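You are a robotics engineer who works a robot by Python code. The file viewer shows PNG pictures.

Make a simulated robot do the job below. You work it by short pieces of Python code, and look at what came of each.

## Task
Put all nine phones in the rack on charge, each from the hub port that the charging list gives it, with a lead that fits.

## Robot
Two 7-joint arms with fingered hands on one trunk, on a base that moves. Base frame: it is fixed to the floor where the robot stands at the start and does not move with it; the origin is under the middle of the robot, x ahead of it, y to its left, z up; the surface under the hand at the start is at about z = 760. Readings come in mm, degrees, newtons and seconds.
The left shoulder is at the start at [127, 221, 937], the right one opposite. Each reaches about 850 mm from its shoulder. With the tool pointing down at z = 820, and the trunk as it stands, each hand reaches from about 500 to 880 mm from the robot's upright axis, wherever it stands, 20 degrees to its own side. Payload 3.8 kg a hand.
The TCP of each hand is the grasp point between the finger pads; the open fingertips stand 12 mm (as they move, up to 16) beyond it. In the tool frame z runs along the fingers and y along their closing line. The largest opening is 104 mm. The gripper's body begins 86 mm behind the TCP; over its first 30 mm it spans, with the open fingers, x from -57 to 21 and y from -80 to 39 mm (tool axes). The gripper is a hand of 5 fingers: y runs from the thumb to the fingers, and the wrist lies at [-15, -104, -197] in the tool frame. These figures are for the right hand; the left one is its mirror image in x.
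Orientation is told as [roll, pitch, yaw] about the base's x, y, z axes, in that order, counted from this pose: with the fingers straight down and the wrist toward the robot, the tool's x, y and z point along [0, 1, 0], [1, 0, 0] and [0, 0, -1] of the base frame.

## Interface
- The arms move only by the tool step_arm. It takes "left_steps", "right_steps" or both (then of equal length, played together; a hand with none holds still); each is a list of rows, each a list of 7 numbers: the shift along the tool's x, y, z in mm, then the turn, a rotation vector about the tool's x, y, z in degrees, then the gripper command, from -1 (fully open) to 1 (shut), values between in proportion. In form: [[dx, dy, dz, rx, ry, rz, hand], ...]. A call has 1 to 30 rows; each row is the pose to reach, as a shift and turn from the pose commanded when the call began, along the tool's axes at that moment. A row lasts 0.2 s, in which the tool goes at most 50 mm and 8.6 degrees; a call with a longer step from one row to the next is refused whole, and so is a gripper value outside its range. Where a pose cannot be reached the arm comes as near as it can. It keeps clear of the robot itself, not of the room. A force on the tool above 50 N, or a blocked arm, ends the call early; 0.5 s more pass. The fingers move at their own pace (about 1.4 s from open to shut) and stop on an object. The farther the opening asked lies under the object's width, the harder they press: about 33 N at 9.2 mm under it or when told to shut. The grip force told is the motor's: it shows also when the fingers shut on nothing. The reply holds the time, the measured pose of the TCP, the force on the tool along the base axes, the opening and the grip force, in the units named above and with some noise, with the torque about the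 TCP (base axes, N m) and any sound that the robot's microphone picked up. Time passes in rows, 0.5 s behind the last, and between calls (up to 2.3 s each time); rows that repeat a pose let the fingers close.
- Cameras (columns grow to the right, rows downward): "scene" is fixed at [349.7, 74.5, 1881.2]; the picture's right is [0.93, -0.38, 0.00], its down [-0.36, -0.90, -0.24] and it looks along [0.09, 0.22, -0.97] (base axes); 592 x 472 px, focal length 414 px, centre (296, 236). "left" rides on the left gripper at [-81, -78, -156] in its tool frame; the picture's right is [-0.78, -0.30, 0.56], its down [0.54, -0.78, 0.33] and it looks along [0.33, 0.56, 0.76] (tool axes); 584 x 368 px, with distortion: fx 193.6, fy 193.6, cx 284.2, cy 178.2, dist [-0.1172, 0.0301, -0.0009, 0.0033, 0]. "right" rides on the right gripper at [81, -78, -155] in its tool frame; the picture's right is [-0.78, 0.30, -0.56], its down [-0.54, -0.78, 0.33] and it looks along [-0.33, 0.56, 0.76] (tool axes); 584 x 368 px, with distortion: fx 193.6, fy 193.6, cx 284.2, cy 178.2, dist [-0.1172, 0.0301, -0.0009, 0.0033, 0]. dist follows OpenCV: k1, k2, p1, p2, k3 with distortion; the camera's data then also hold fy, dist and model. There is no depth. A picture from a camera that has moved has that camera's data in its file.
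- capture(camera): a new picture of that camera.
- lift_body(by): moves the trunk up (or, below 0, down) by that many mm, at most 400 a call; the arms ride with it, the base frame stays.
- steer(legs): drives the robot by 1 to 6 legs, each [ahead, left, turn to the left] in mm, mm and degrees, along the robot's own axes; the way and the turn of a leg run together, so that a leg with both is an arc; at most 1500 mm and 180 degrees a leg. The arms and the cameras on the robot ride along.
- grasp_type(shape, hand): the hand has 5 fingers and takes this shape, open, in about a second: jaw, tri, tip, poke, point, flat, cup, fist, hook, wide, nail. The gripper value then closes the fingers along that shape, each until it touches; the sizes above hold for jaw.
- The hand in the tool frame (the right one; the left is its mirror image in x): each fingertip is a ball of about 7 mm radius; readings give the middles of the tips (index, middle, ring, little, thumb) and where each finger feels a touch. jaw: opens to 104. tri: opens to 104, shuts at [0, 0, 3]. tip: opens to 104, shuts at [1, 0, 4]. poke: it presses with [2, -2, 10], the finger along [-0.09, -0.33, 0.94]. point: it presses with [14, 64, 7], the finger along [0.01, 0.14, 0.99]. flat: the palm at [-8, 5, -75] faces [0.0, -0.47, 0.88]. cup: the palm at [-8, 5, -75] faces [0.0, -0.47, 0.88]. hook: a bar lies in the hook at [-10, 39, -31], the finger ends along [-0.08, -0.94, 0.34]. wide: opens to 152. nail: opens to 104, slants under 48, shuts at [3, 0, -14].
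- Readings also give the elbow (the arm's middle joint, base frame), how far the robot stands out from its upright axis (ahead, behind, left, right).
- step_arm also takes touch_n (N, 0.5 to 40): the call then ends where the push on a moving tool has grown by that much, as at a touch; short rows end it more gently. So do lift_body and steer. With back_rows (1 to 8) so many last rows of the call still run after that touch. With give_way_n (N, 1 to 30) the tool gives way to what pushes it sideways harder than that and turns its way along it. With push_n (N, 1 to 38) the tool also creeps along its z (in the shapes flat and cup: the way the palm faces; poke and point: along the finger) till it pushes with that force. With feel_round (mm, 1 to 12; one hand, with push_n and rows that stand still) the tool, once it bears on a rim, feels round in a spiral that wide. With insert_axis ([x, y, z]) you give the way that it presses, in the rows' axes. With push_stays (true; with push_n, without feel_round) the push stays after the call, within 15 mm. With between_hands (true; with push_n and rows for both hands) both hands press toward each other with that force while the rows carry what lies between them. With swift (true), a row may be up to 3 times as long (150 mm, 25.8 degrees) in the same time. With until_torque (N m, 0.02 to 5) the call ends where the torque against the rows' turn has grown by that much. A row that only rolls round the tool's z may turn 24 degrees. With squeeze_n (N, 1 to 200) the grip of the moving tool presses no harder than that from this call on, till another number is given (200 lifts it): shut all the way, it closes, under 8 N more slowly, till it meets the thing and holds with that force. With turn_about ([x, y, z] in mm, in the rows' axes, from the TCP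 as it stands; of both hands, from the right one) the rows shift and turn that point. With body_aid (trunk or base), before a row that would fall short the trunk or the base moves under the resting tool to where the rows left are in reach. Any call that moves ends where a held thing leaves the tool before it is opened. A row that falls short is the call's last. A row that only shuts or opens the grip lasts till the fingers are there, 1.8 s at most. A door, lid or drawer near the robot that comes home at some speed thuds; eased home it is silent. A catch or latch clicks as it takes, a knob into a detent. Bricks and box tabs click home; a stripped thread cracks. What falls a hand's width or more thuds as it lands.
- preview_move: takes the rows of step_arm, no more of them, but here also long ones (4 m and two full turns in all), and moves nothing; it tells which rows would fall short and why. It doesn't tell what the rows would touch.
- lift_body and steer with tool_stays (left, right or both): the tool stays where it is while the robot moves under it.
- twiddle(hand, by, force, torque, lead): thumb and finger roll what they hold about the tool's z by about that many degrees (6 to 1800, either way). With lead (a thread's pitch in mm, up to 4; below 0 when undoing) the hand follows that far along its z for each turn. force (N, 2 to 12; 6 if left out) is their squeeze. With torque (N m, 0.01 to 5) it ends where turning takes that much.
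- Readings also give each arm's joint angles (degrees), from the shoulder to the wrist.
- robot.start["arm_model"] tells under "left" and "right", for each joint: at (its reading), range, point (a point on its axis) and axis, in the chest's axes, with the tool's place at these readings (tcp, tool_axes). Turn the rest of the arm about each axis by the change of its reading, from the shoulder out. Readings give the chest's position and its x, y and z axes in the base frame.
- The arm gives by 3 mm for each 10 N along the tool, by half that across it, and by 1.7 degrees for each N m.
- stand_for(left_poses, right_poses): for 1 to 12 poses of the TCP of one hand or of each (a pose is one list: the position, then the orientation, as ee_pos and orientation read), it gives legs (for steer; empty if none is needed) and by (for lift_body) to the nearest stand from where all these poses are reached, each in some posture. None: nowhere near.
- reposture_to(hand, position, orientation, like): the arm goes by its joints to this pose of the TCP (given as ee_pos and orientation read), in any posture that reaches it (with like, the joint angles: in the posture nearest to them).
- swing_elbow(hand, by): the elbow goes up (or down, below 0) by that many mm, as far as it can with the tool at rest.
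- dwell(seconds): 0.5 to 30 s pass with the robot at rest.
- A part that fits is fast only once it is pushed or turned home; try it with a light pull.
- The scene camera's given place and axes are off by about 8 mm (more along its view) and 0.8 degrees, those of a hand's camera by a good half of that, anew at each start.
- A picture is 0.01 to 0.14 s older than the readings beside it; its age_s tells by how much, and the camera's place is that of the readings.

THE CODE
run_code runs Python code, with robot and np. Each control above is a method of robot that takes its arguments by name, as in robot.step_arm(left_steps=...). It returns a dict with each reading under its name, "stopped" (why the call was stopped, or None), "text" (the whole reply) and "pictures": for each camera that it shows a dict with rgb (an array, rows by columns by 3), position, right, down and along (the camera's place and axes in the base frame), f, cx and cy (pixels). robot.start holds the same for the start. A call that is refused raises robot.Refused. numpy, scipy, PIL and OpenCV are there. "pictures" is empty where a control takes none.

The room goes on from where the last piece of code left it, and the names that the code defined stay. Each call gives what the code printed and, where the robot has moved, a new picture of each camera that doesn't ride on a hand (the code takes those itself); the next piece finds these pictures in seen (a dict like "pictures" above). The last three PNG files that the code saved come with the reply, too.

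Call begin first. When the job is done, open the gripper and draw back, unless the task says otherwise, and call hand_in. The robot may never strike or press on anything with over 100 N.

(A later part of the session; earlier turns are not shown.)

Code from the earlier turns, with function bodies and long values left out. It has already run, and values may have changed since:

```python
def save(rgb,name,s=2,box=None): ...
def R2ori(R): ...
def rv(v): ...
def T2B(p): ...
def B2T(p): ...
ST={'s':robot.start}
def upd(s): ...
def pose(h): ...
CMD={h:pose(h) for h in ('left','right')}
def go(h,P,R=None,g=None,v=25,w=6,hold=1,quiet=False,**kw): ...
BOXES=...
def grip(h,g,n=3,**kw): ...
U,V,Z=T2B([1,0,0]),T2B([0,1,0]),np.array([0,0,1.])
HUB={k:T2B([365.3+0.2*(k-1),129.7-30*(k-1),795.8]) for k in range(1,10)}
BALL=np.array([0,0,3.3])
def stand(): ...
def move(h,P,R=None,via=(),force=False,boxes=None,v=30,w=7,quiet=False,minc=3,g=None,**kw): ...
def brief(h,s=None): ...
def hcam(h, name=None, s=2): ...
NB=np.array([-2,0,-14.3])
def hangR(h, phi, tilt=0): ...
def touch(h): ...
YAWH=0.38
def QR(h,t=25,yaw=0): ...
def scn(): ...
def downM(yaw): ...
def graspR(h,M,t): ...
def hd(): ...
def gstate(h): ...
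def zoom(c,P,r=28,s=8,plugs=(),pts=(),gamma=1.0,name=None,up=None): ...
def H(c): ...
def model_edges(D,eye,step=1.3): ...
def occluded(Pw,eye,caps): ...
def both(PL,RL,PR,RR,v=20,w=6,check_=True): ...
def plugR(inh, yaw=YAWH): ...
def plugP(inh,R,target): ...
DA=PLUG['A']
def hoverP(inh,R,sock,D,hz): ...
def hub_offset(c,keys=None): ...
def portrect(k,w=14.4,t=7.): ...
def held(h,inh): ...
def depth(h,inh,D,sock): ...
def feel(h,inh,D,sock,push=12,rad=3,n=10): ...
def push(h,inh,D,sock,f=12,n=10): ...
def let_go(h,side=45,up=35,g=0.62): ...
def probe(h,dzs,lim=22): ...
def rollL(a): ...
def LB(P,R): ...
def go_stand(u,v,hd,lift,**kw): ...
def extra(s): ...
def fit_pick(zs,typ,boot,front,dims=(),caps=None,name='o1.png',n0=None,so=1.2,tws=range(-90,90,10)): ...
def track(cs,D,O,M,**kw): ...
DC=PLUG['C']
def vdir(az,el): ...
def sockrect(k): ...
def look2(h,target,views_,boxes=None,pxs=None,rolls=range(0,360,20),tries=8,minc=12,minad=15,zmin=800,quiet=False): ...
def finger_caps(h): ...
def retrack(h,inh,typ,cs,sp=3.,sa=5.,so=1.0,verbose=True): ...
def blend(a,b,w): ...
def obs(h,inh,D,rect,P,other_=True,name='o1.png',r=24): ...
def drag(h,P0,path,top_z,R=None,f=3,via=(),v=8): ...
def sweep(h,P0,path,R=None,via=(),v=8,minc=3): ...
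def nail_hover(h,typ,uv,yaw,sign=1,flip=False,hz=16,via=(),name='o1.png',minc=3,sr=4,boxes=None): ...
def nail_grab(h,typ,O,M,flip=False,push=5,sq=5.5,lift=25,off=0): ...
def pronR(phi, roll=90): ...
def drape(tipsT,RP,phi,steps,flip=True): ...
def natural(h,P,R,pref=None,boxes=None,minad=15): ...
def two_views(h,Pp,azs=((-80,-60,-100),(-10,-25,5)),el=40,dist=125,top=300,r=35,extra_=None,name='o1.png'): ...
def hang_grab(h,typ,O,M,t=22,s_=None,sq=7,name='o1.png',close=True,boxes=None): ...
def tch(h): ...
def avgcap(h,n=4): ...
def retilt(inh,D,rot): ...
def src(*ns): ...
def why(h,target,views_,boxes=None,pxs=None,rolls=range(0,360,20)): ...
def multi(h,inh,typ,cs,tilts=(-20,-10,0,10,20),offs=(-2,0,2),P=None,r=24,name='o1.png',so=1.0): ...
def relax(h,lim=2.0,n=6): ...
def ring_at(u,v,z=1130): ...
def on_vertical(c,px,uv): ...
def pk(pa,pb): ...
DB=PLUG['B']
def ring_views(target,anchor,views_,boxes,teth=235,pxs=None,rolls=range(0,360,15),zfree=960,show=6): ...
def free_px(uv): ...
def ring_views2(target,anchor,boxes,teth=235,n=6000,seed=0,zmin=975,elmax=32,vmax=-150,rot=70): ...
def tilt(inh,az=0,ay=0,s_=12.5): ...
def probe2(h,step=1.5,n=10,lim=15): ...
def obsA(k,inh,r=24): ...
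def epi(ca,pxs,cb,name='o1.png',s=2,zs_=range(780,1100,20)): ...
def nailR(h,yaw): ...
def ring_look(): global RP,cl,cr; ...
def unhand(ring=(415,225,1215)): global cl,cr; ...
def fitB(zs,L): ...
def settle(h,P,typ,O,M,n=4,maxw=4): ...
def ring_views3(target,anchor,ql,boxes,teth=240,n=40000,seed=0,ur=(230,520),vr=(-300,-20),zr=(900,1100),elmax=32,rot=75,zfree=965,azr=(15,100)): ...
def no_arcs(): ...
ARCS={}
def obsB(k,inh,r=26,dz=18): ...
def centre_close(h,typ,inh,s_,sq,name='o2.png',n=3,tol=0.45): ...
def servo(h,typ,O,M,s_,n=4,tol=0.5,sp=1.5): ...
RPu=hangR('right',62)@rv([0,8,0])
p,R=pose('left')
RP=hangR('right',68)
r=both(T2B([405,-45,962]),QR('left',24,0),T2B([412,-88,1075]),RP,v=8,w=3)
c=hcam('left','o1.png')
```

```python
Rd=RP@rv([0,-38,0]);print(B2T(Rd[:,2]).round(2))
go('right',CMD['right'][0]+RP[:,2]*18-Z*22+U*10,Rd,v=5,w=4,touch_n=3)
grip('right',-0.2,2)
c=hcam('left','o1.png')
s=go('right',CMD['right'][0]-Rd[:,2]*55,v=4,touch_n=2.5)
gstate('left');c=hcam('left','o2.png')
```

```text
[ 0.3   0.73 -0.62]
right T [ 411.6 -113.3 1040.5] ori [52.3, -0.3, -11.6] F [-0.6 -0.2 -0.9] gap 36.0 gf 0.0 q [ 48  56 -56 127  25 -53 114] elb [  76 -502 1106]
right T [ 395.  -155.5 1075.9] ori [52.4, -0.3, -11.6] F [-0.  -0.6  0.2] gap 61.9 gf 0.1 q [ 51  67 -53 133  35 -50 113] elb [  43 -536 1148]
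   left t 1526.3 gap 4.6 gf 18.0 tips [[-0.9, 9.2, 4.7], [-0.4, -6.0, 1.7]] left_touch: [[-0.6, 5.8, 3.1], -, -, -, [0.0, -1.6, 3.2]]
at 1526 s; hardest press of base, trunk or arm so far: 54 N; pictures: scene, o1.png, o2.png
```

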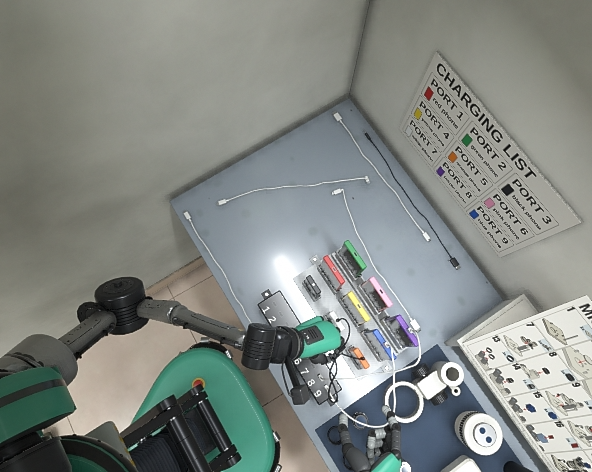

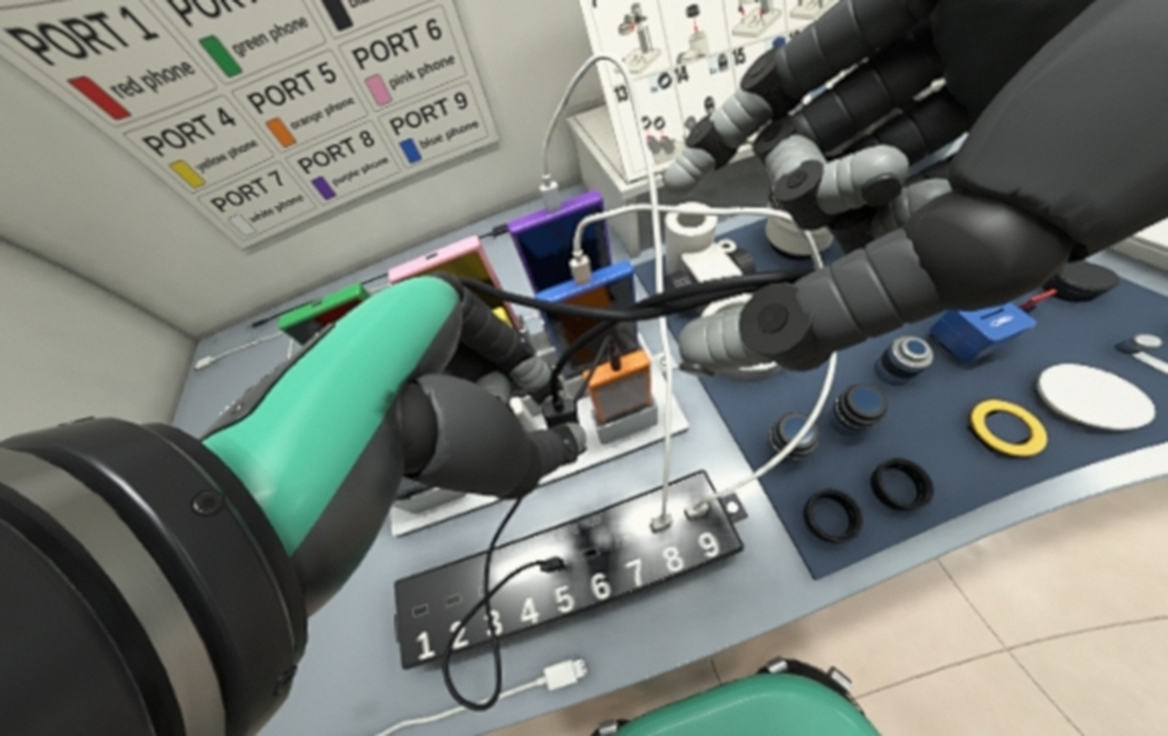

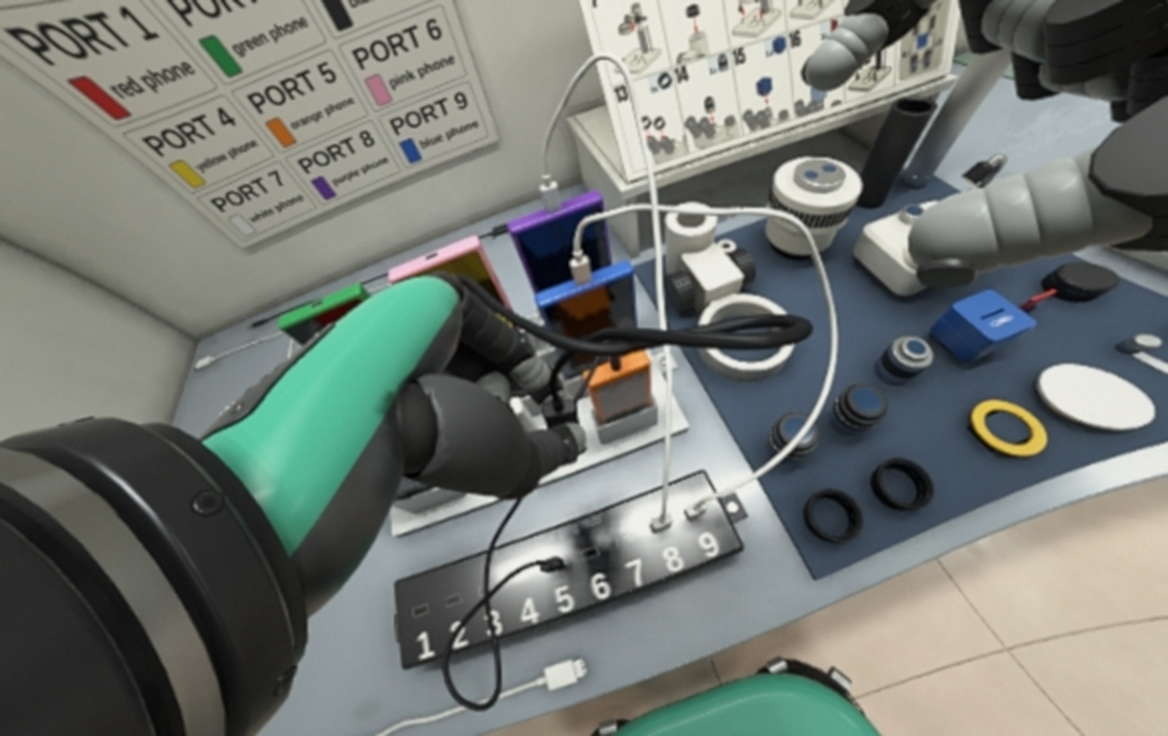

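```python
h='left'
def inh_of(t,s_):
    M=downM(0);Mi=graspR('left',M,t).T@M;return (BALL+Mi[:,0]*s_,Mi)
inhA=inh_of(24,14);RL=plugR(inhA)
move('right',T2B([330,-230,1090]),hangR('right',65),v=20);grip('right',0.2,1)
go(h,T2B([372,-48,940]),RL,v=6,touch_n=3)
go(h,hoverP(inhA,RL,HUB[7],DA,22),RL,v=6,touch_n=3)
bxx=dict(BOXES,leg8=([355,-135,800],[430,-75,960]),arc9=ARCS['arc9'],l5=([280,0,840],[400,110,900]),l7=([350,-150,880],[450,-40,1020]))
c2=look2('right',HUB[7]+Z*28,[(35,20,200),(25,20,200),(20,25,220),(35,25,230),(20,30,250)],boxes=bxx,zmin=780)
c=avgcap('left',2);save(c['rgb'],'o2.png',2)
if c2 is not None:
    inh2=multi('left',inhA,'A',[avgcap('right',3),c],tilts=(-8,0,8,16),offs=(0,),r=26)
```

```text
right T [ 330.3 -230.2 1092.3] ori [89.7, 0.3, -14.5] F [-0.5  0.7  0.4] gap 62.1 gf 0.1 q [-35  58  14 138 -24  -5 167] elb [-136 -527 1092]
left T [373.  -49.3 940.2] ori [-24.0, 0.0, 11.0] F [-0.2  0.1 -0.7] gap 4.6 gf 18.5 q [ 30  26 -42 118  23 -76  61] elb [ 72 281 993]
left T [367.7 -50.2 843.1] ori [-24.0, 0.1, 11.0] F [ 0.2  0.6 -0.2] gap 4.6 gf 17.8 q [ 22  27 -46 109  16 -61  61] elb [ 37 283 974]
right T [ 363.7 -233.8  843.4] ori [-7.1, -43.5, 11.0] F [ 0.2 -0.1  0.1] gap 40.6 gf 0.1 q [ -3  42 -42 115 -60 -52  90] elb [ -69 -456  995]
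   view (25, 20, 200, (100, 100))
  q 4.01 -8 0 O [373.4 -49.2 818.9] axis [ 0.124  0.012 -0.992] nyaw 8.1
  q 3.74 8 0 O [365.2 -49.4 824.9] axis [-0.167  0.039 -0.985] nyaw -5.2
  q 3.63 0 0 O [369.2 -50.  822.8] axis [ 0.001 -0.007 -1.   ] nyaw 8.9
  q 3.26 16 0 O [368.5 -46.4 827. ] axis [ 0.022  0.306 -0.952] nyaw -7.9
at 1543 s; hardest press of base, trunk or arm so far: 54 N; pictures: scene, o2.png, o1.png
```

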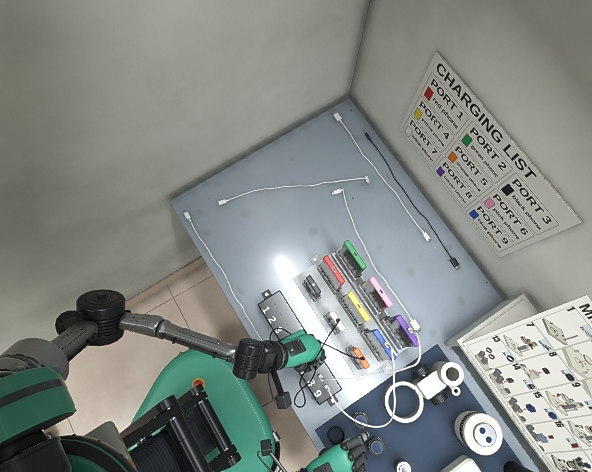

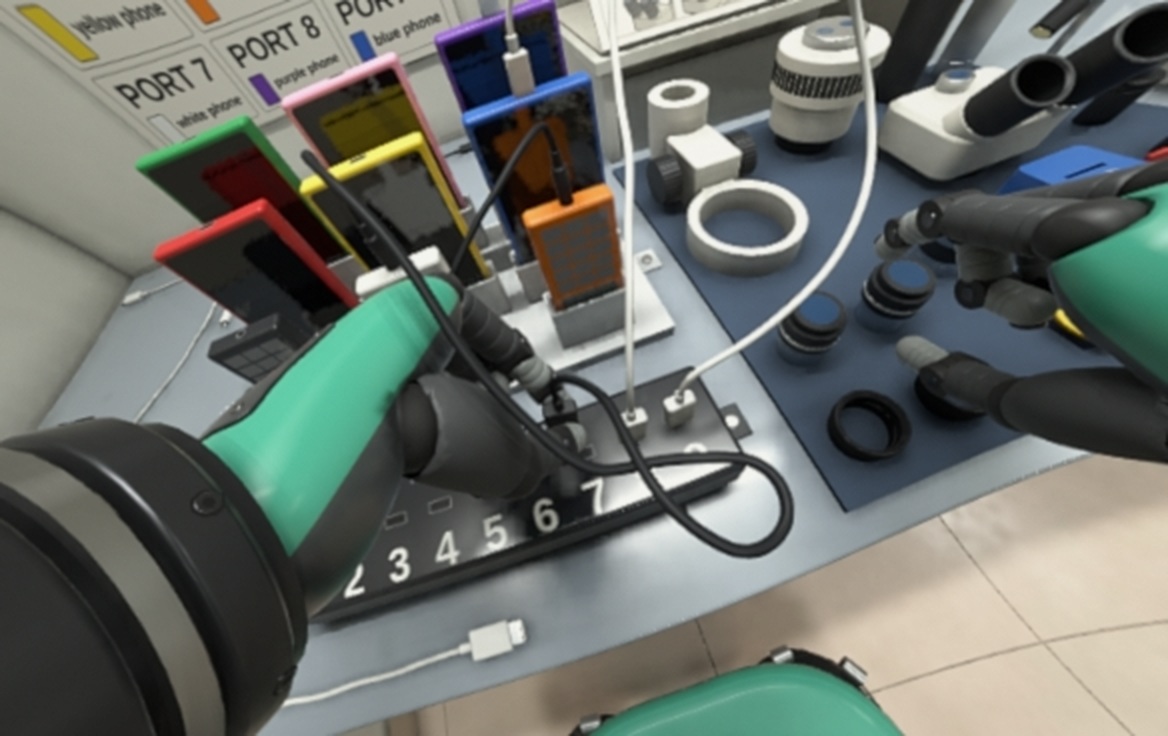

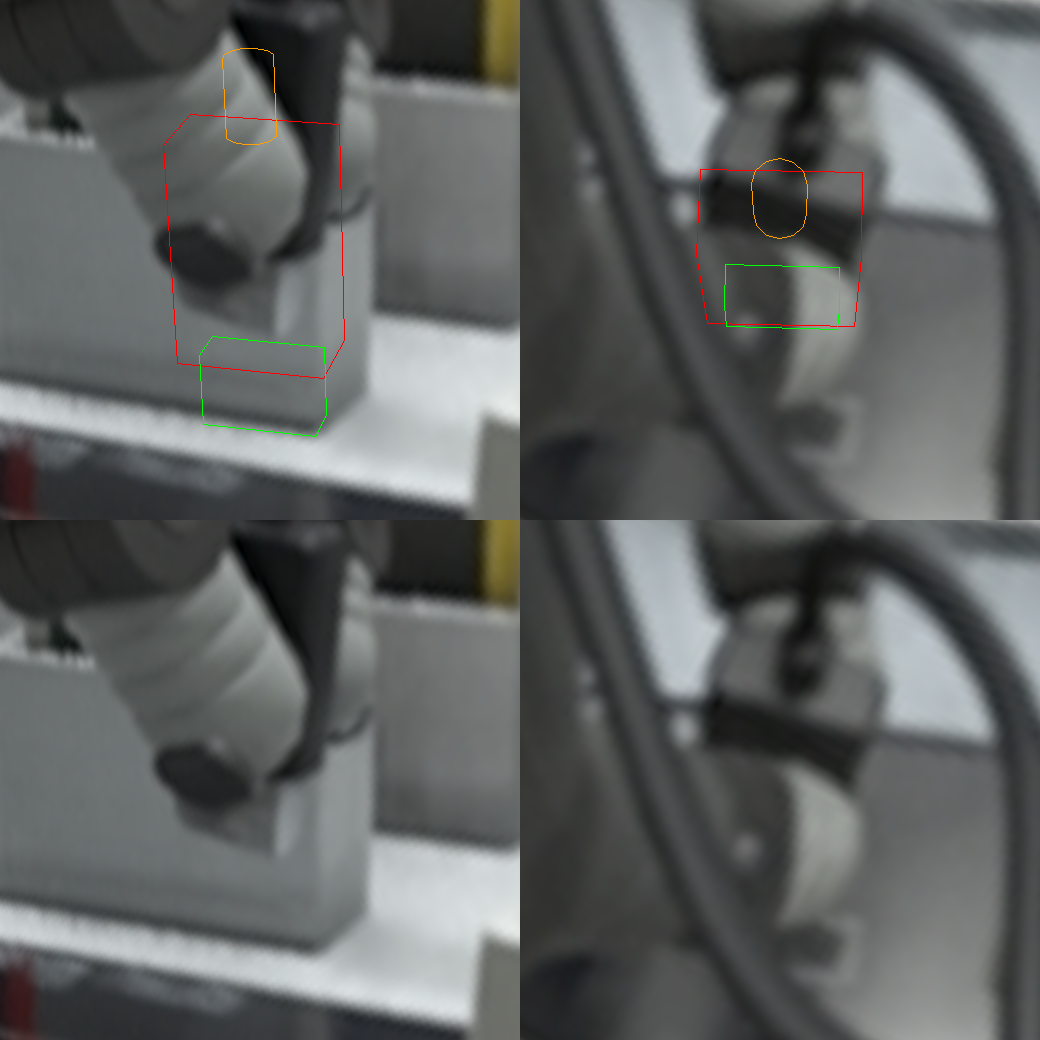

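```python
c2=avgcap('right',3)
inh2=multi('left',inh_of(30,7),'A',[c2,c],tilts=(-4,0,4),offs=(-1,1),r=26)
print('along',(inh2[0]-BALL)@inh2[1][:,0],'across',(inh2[0]-BALL)@inh2[1][:,1],(inh2[0]-BALL)@inh2[1][:,2]);print(hub_offset(c),hub_offset(c2))
```

```text
q 4.24 4 1 O [369.7 -48.6 831.6] axis [-0.031  0.101 -0.994] nyaw -6.5
  q 4.24 -4 -1 O [369.5 -48.5 831.8] axis [-0.011  0.109 -0.994] nyaw 1.4
  q 4.23 -4 1 O [369.6 -48.7 831.6] axis [-0.036  0.097 -0.995] nyaw -7.9
  q 4.23 0 1 O [369.6 -48.7 831.6] axis [-0.034  0.098 -0.995] nyaw -8.2
  q 3.95 0 -1 O [370.1 -49.4 831. ] axis [-0.036  0.123 -0.992] nyaw 2.1
along 8.726974260303956 across 2.1728885968935456 1.8410285368058357
[(3, [0.42, -0.86]), (4, [0.42, -0.79])] [(8, [-0.2, -0.54]), (9, [-0.14, -0.32])]
at 1543 s; hardest press of base, trunk or arm so far: 54 N; pictures: o1.png
```

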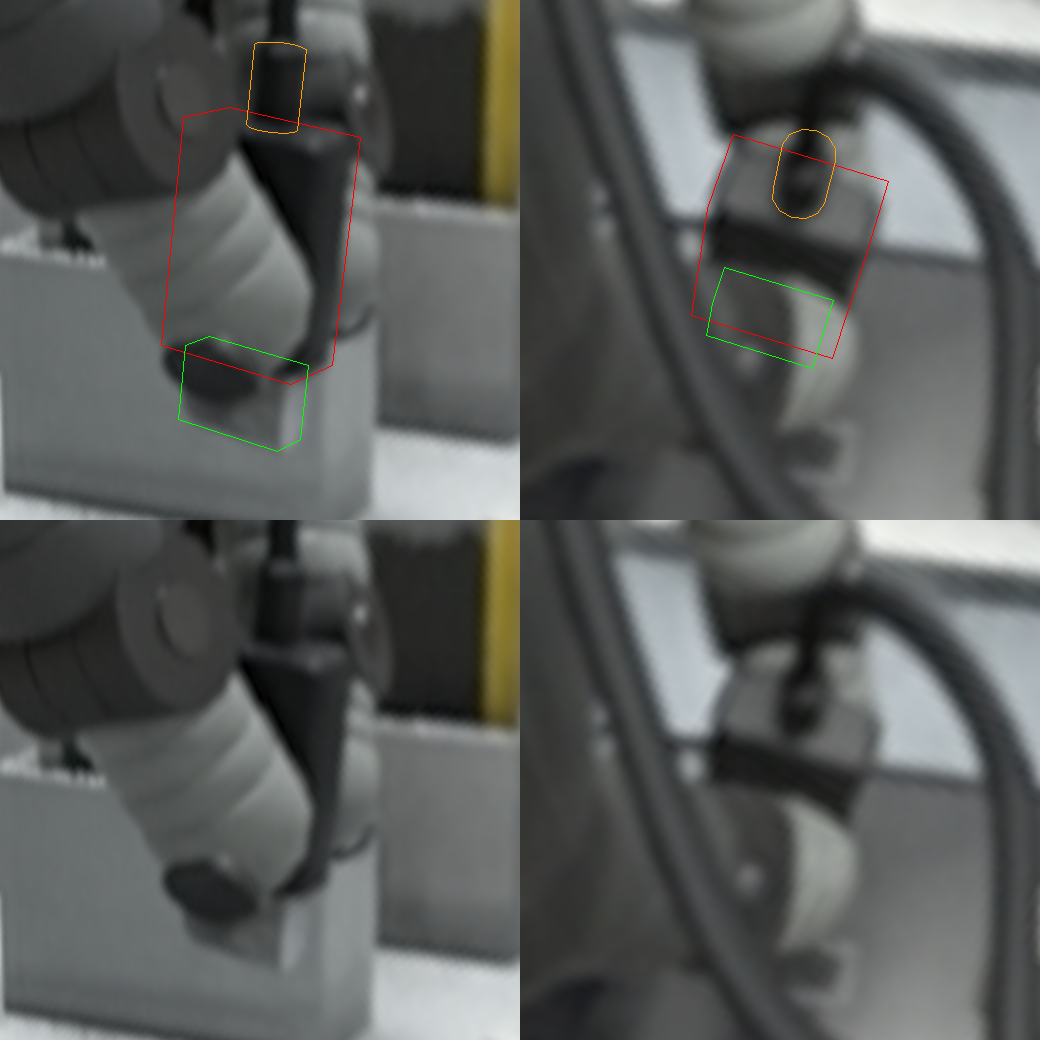

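```python
inhA2=inh2;RL=rv(U*2)@plugR(inhA2);print(R2ori(RL))
go(h,hoverP(inhA2,RL,HUB[7]-V*0.3,DA,6),RL,v=3,w=2,touch_n=3)
c,c2=obsA(7,inhA2);print(depth(h,inhA2,DA,HUB[7]));gstate(h)
```

```text
[-27.82573527  -1.96106898  18.03696618]
left T [364.4 -53.2 823.3] ori [-27.8, -1.9, 18.0] F [-0.1  0.3  1.9] gap 4.6 gf 17.7 q [ 16  25 -44 108   5 -56  69] elb [ 11 273 964]
[ 0.  -1.6  7.9]
   left t 1544.7 gap 4.6 gf 17.7 tips [[-0.5, 9.5, 4.3], [1.1, -7.1, 2.6]] left_touch: [[-0.5, 6.1, 3.1], -, -, -, [-0.4, -2.3, 2.7]]
at 1545 s; hardest press of base, trunk or arm so far: 54 N; pictures: scene, o1.png
```

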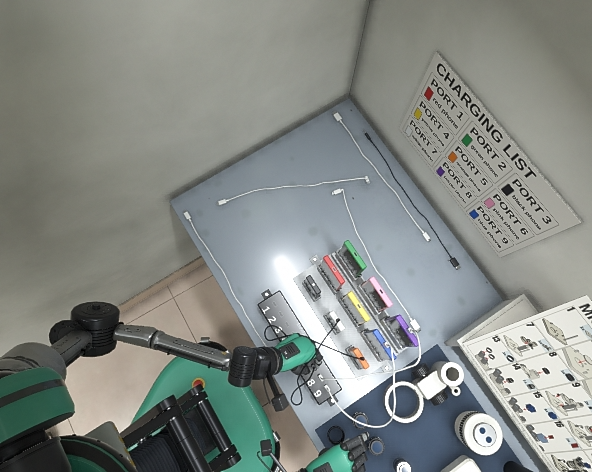

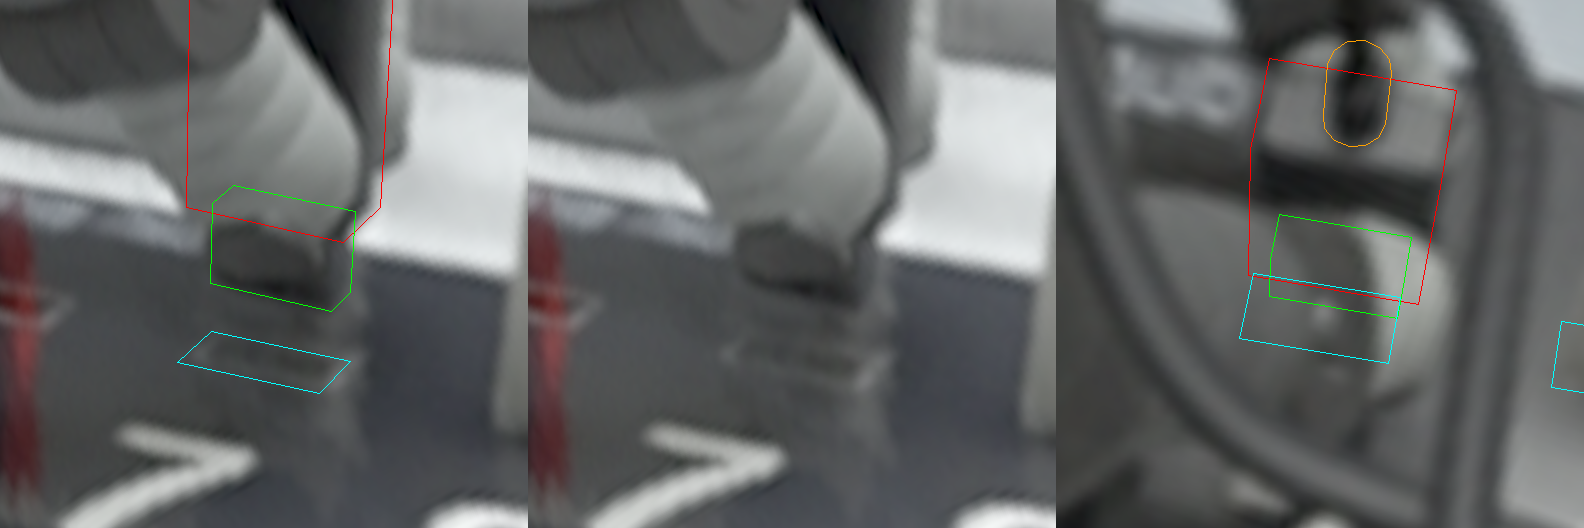

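```python
for k in range(10):
    ok=probe2(h,1.5,1,8);d=depth(h,inhA2,DA,HUB[7]);print('    ',d)
    if ok or ST['s'][h+'_mean force'][2]>8 or d[2]<-5: break
c,c2=obsA(7,inhA2);gstate(h);save(c2['rgb'],'o2.png',2)
```

```text
z 820.8 F [-0.2 -0.   2. ] gap 4.6 gf 17.6
     [-1.2  0.   5.4]
  z 820.3 F [-0.6  0.6  2.6] gap 4.6 gf 17.9
     [-0.5 -1.7  4.9]
  z 818.4 F [-1.2  0.7  2.6] gap 4.6 gf 18.3
     [-0.9 -0.1  3. ]
  z 818.7 F [-1.   1.2  3.9] gap 4.6 gf 18.0
     [-0.6 -0.6  3.4]
  z 816.8 F [-1.5  0.7  4.3] gap 4.6 gf 18.6
     [ 0.1 -0.9  1.5]
  z 815.8 F [-0.5  1.1  5.1] gap 4.6 gf 18.0
     [ 0.  -1.1  0.5]
  z 815.2 F [-0.5  0.9  6.6] gap 4.8 gf 18.0
     [-0.4 -0.9 -0.1]
  z 814.9 F [-0.6  0.9  7.9] gap 4.8 gf 17.9
     [-0.3 -1.1 -0.4]
  z 813.9 F [-0.9  0.9  9.5] gap 4.8 gf 17.7
     [ 0.3 -1.  -1.4]
   left t 1551.8 gap 4.8 gf 17.7 tips [[-0.5, 9.5, 4.3], [1.1, -7.1, 2.6]] left_touch: [[-1.2, 5.8, 3.3], -, -, [46.2, 10.2, -40.4], [0.7, -1.8, 2.6]]
at 1552 s; hardest press of base, trunk or arm so far: 54 N; pictures: scene, o1.png, o2.png
```

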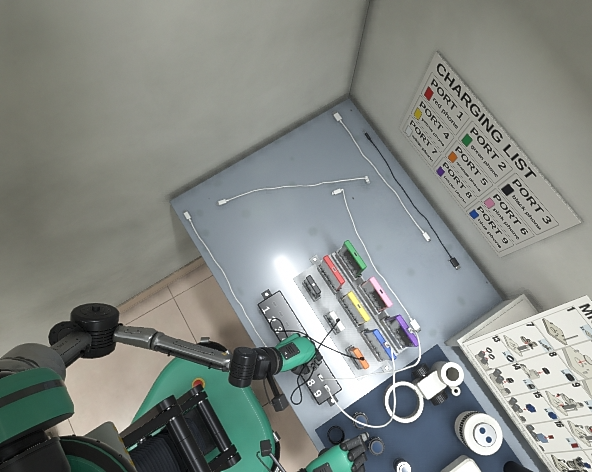

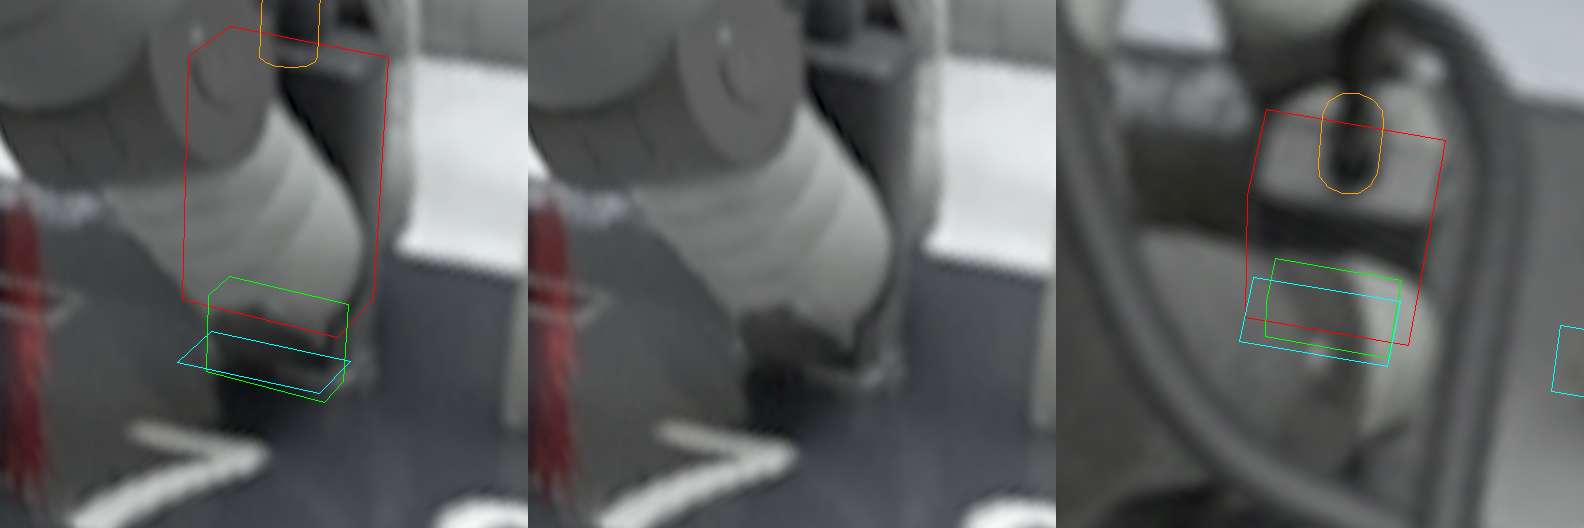

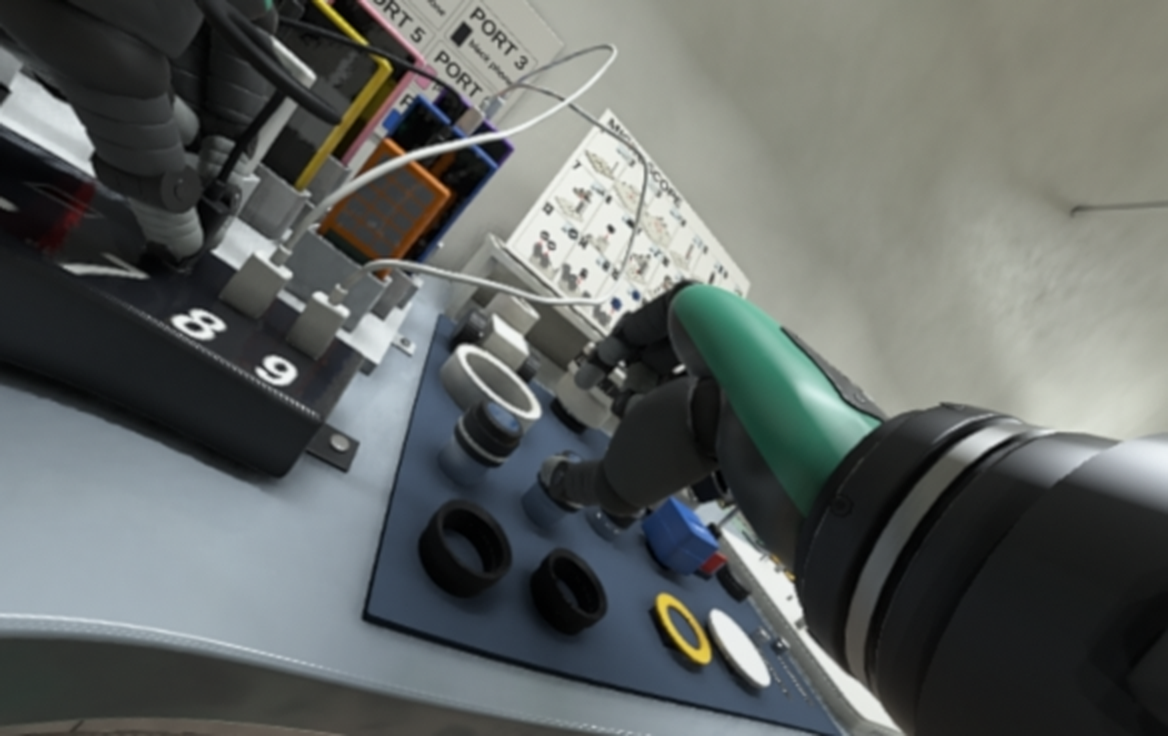

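```python
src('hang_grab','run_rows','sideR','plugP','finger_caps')
print(DA,DC,DB,BALL,NB,YAWH);print(BOXES);print(ARCS)
brief('left');brief('right');gstate('left');print(stand())
print(inhA2)
c,c2=obsA(7,inhA2);save(c['rgb'],'o2.png',2);save(c2['rgb'],'o3.png',2)
print(ST['s']['text'])
```

```text
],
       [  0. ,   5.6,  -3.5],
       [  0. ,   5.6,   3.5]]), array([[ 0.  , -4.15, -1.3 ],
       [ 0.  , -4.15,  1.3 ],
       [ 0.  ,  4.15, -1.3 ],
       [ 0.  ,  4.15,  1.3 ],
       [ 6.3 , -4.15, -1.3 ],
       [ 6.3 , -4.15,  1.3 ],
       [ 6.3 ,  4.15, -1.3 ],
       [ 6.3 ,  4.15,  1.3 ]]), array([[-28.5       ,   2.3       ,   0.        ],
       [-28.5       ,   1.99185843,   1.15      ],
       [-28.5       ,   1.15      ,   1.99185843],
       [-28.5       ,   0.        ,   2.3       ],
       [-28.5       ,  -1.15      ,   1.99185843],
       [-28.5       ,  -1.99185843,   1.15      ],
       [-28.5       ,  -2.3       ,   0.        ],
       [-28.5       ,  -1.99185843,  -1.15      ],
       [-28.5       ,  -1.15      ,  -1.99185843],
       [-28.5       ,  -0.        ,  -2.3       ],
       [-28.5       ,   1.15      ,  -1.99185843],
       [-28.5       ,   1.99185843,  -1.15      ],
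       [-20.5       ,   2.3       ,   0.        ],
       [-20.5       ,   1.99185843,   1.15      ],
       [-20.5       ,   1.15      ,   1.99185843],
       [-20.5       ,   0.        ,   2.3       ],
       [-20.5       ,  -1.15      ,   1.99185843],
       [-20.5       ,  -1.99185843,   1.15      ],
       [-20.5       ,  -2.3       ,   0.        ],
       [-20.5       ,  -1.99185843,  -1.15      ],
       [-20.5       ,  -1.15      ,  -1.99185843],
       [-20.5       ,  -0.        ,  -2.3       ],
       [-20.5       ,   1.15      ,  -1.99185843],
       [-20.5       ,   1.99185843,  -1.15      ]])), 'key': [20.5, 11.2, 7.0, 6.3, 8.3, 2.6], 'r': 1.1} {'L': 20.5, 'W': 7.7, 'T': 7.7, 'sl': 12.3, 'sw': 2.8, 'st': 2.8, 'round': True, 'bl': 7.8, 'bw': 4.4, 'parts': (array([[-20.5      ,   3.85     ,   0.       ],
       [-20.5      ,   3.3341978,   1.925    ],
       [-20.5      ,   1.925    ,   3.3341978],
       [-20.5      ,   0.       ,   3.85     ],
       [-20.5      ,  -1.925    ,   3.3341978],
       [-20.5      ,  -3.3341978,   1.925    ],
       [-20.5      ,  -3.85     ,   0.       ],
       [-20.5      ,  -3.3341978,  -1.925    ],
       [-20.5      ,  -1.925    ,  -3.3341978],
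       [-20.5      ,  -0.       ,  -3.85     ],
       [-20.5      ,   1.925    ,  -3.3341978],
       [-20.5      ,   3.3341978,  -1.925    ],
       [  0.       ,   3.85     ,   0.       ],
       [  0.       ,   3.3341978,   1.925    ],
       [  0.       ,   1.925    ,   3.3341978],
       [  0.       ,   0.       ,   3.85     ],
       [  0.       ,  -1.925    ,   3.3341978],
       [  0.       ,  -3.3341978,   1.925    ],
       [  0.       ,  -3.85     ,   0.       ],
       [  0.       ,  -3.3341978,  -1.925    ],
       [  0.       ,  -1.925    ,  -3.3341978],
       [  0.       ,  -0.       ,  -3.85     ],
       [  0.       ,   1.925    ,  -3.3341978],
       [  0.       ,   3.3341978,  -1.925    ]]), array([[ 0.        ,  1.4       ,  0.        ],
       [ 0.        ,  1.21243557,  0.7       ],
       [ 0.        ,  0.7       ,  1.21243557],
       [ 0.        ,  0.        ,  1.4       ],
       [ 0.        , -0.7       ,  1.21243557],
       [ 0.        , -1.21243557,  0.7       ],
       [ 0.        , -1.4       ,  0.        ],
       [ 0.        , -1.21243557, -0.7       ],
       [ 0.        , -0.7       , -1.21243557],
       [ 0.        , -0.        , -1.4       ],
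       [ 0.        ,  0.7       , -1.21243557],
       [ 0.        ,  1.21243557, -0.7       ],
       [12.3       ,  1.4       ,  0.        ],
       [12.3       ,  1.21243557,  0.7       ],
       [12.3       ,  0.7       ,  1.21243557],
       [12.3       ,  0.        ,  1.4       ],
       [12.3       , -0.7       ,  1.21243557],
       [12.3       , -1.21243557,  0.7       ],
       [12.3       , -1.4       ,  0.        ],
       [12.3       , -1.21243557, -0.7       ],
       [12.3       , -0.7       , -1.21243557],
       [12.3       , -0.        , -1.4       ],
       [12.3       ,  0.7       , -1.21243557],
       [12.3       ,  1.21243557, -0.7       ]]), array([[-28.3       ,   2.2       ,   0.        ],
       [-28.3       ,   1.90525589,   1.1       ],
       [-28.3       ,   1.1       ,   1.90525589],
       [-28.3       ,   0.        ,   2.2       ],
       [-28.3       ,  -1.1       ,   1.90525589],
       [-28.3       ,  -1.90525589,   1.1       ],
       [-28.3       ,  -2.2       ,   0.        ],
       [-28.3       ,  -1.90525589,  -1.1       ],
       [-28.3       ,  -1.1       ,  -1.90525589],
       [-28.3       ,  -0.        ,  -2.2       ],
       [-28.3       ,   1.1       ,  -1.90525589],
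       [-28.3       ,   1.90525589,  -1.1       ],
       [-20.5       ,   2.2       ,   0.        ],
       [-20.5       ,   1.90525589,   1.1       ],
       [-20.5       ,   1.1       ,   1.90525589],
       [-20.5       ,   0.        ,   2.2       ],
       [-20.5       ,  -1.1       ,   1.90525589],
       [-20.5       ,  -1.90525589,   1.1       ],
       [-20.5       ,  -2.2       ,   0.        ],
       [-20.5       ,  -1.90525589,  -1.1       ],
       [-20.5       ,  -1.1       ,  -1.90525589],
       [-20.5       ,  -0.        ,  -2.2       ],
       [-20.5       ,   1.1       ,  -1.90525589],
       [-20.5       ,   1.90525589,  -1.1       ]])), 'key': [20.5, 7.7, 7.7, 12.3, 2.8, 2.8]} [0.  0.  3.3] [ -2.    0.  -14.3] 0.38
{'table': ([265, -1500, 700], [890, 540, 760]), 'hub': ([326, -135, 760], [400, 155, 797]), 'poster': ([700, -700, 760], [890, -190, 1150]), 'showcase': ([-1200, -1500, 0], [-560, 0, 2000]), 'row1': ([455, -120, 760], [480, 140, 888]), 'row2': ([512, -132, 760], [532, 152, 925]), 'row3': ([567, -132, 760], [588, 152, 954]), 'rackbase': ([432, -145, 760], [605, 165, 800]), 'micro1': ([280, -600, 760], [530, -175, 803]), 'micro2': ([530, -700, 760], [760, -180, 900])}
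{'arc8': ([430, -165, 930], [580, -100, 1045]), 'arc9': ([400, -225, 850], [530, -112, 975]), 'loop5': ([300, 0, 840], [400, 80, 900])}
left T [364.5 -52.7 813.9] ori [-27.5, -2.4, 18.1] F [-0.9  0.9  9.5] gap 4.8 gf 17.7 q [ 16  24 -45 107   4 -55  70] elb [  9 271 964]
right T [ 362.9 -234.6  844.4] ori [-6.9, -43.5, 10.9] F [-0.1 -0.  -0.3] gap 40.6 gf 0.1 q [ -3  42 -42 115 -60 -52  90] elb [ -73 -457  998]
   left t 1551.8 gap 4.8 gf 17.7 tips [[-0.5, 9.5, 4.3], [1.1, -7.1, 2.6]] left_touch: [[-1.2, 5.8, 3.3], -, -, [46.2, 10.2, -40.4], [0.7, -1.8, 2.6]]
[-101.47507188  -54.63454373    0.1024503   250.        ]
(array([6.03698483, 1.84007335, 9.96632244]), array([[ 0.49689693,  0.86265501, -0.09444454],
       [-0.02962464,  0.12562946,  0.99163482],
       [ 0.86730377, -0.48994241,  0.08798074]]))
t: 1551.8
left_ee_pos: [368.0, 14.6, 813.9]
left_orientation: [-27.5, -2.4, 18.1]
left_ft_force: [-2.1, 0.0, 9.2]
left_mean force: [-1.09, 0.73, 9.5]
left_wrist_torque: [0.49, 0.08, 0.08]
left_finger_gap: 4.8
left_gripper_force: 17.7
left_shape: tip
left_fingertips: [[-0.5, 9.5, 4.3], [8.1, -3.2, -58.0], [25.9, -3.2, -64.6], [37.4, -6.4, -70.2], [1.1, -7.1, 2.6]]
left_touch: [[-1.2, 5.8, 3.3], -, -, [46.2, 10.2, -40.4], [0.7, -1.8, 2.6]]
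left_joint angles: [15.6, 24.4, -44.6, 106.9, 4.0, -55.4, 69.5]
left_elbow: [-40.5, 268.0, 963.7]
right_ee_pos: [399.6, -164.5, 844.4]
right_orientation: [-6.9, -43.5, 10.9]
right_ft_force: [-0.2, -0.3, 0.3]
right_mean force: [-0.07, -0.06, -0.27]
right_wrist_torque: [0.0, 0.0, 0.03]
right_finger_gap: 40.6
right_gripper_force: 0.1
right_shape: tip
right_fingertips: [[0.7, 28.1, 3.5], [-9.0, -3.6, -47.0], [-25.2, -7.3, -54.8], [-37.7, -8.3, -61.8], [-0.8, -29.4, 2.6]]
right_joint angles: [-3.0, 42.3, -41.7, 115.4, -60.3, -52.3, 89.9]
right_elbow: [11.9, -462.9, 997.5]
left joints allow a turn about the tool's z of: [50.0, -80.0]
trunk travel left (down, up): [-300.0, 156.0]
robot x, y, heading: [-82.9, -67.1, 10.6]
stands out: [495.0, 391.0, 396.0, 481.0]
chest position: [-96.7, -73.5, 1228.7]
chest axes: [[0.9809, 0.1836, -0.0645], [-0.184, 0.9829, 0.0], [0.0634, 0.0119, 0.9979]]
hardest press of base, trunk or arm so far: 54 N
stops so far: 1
at 1552 s; hardest press of base, trunk or arm so far: 54 N; pictures: o1.png, o2.png, o3.png
```

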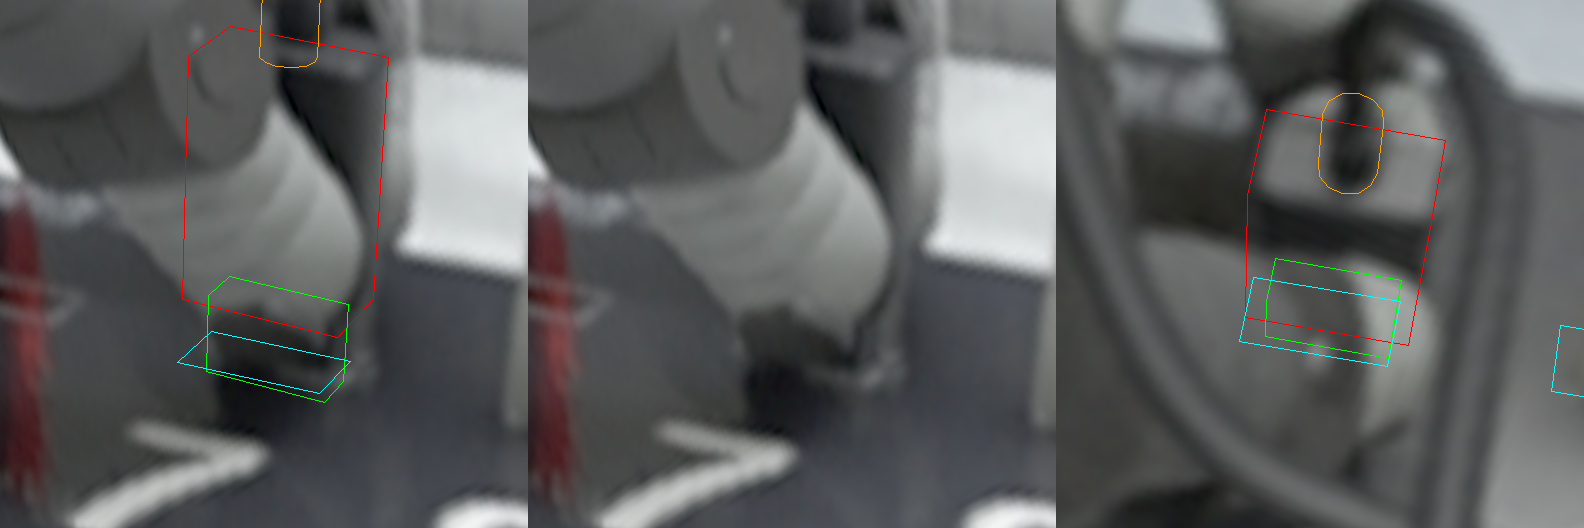

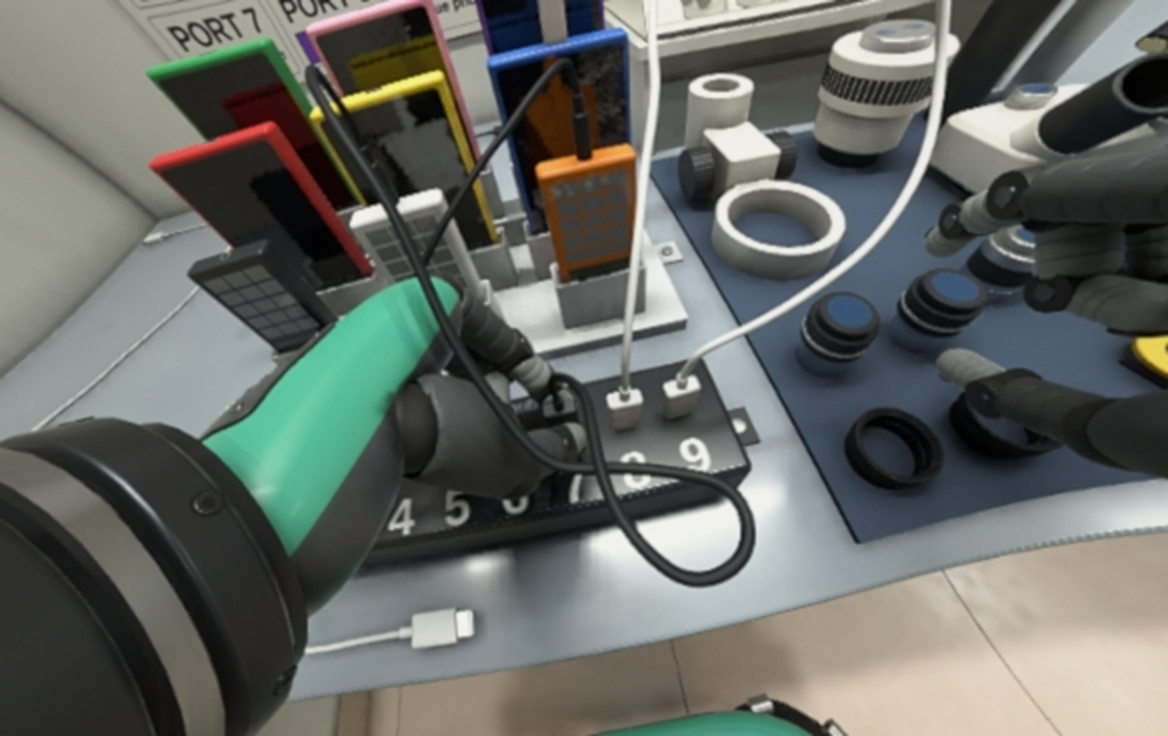

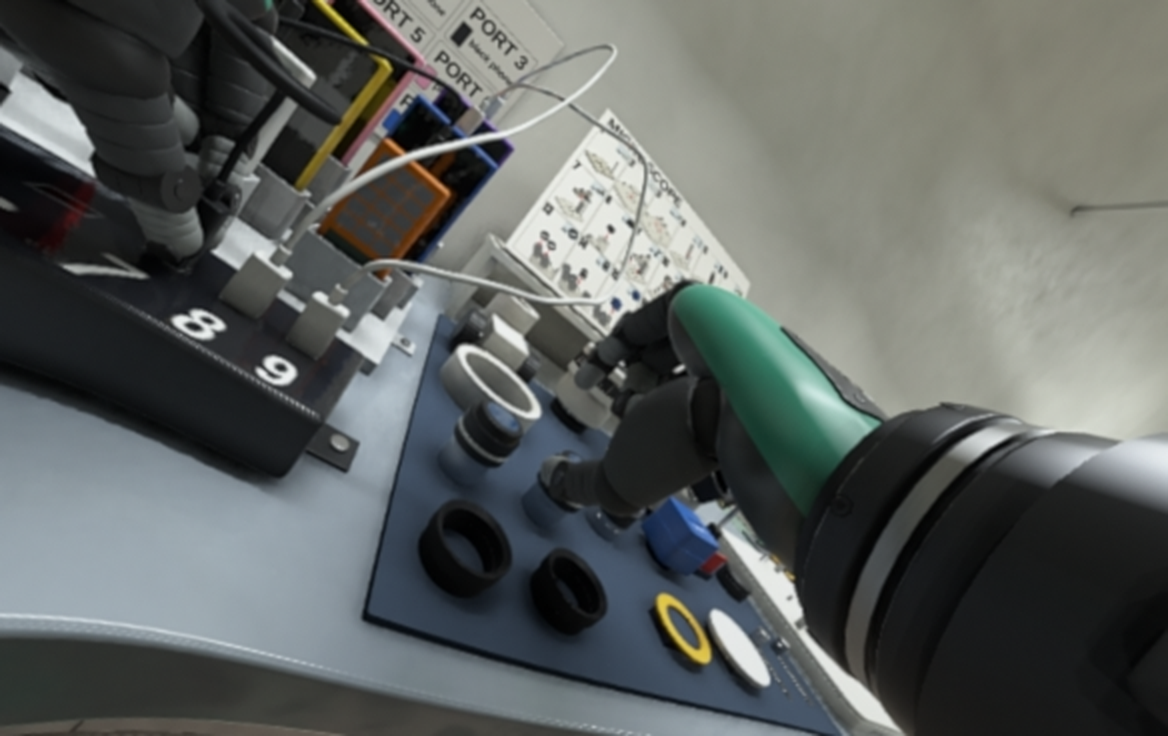

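```python
def rotU(h,a,dz=0,w=2):
    p,R=CMD[h];b=p+R@BALL;R2=rv(U*a)@R
    go(h,b+Z*dz-R2@BALL,R2,w=w,v=3,quiet=True,hold=2)
    s=ST['s'];p,R=pose(h);print('  lean',round(np.degrees(np.arctan2(-B2T(R[:,2])[1],-R[2,2])),1),'ball',B2T(p+R@BALL).round(1),'F',B2T(s[h+'_mean force']).round(1),touch(h))
print(B2T(CMD['left'][0]+CMD['left'][1]@BALL),B2T(pose('left')[0]+pose('left')[1]@BALL),B2T(HUB[7]))
O7,M7=held('left',inhA2);print(B2T(O7),B2T(M7[:,0]),DA['L'],DA['sl'],DA['bl'])
grip('left',1.0,2,squeeze_n=7);gstate('left')
rotU('left',3,0.5);rotU('left',3,0.5)
c,c2=obsA(7,inhA2)
```

```text
[364.67342299 -53.08828682 804.94540085] [364.82147199 -54.20132523 810.97543185] [366.5 -50.3 795.8]
[366.70381816 -51.65328396 802.35944849] [ 0.00679039  0.04153962 -0.99911378] 23.7 8.0 8.0
   left t 1552.7 gap 2.4 gf 8.2 tips [[-2.5, 9.6, 4.0], [-0.1, -7.4, 3.4]] left_touch: [[-1.4, 5.5, 3.4], -, -, [46.5, 10.2, -39.8], [-1.0, -2.3, 2.8]]
  lean 24.2 ball [364.9 -53.4 809.8] F [-0.6  0.3  7.8] left_touch: [[-1.7, 4.9, 3.9], -, -, -, [-0.1, -3.2, 2.9]]
  lean 21.6 ball [364.5 -53.9 809.9] F [ 0.3 -0.1  5.8] left_touch: [[-1.0, 5.5, 3.7], -, -, -, [0.2, -2.6, 3.1]]
at 1555 s; hardest press of base, trunk or arm so far: 54 N; pictures: scene, o1.png
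```

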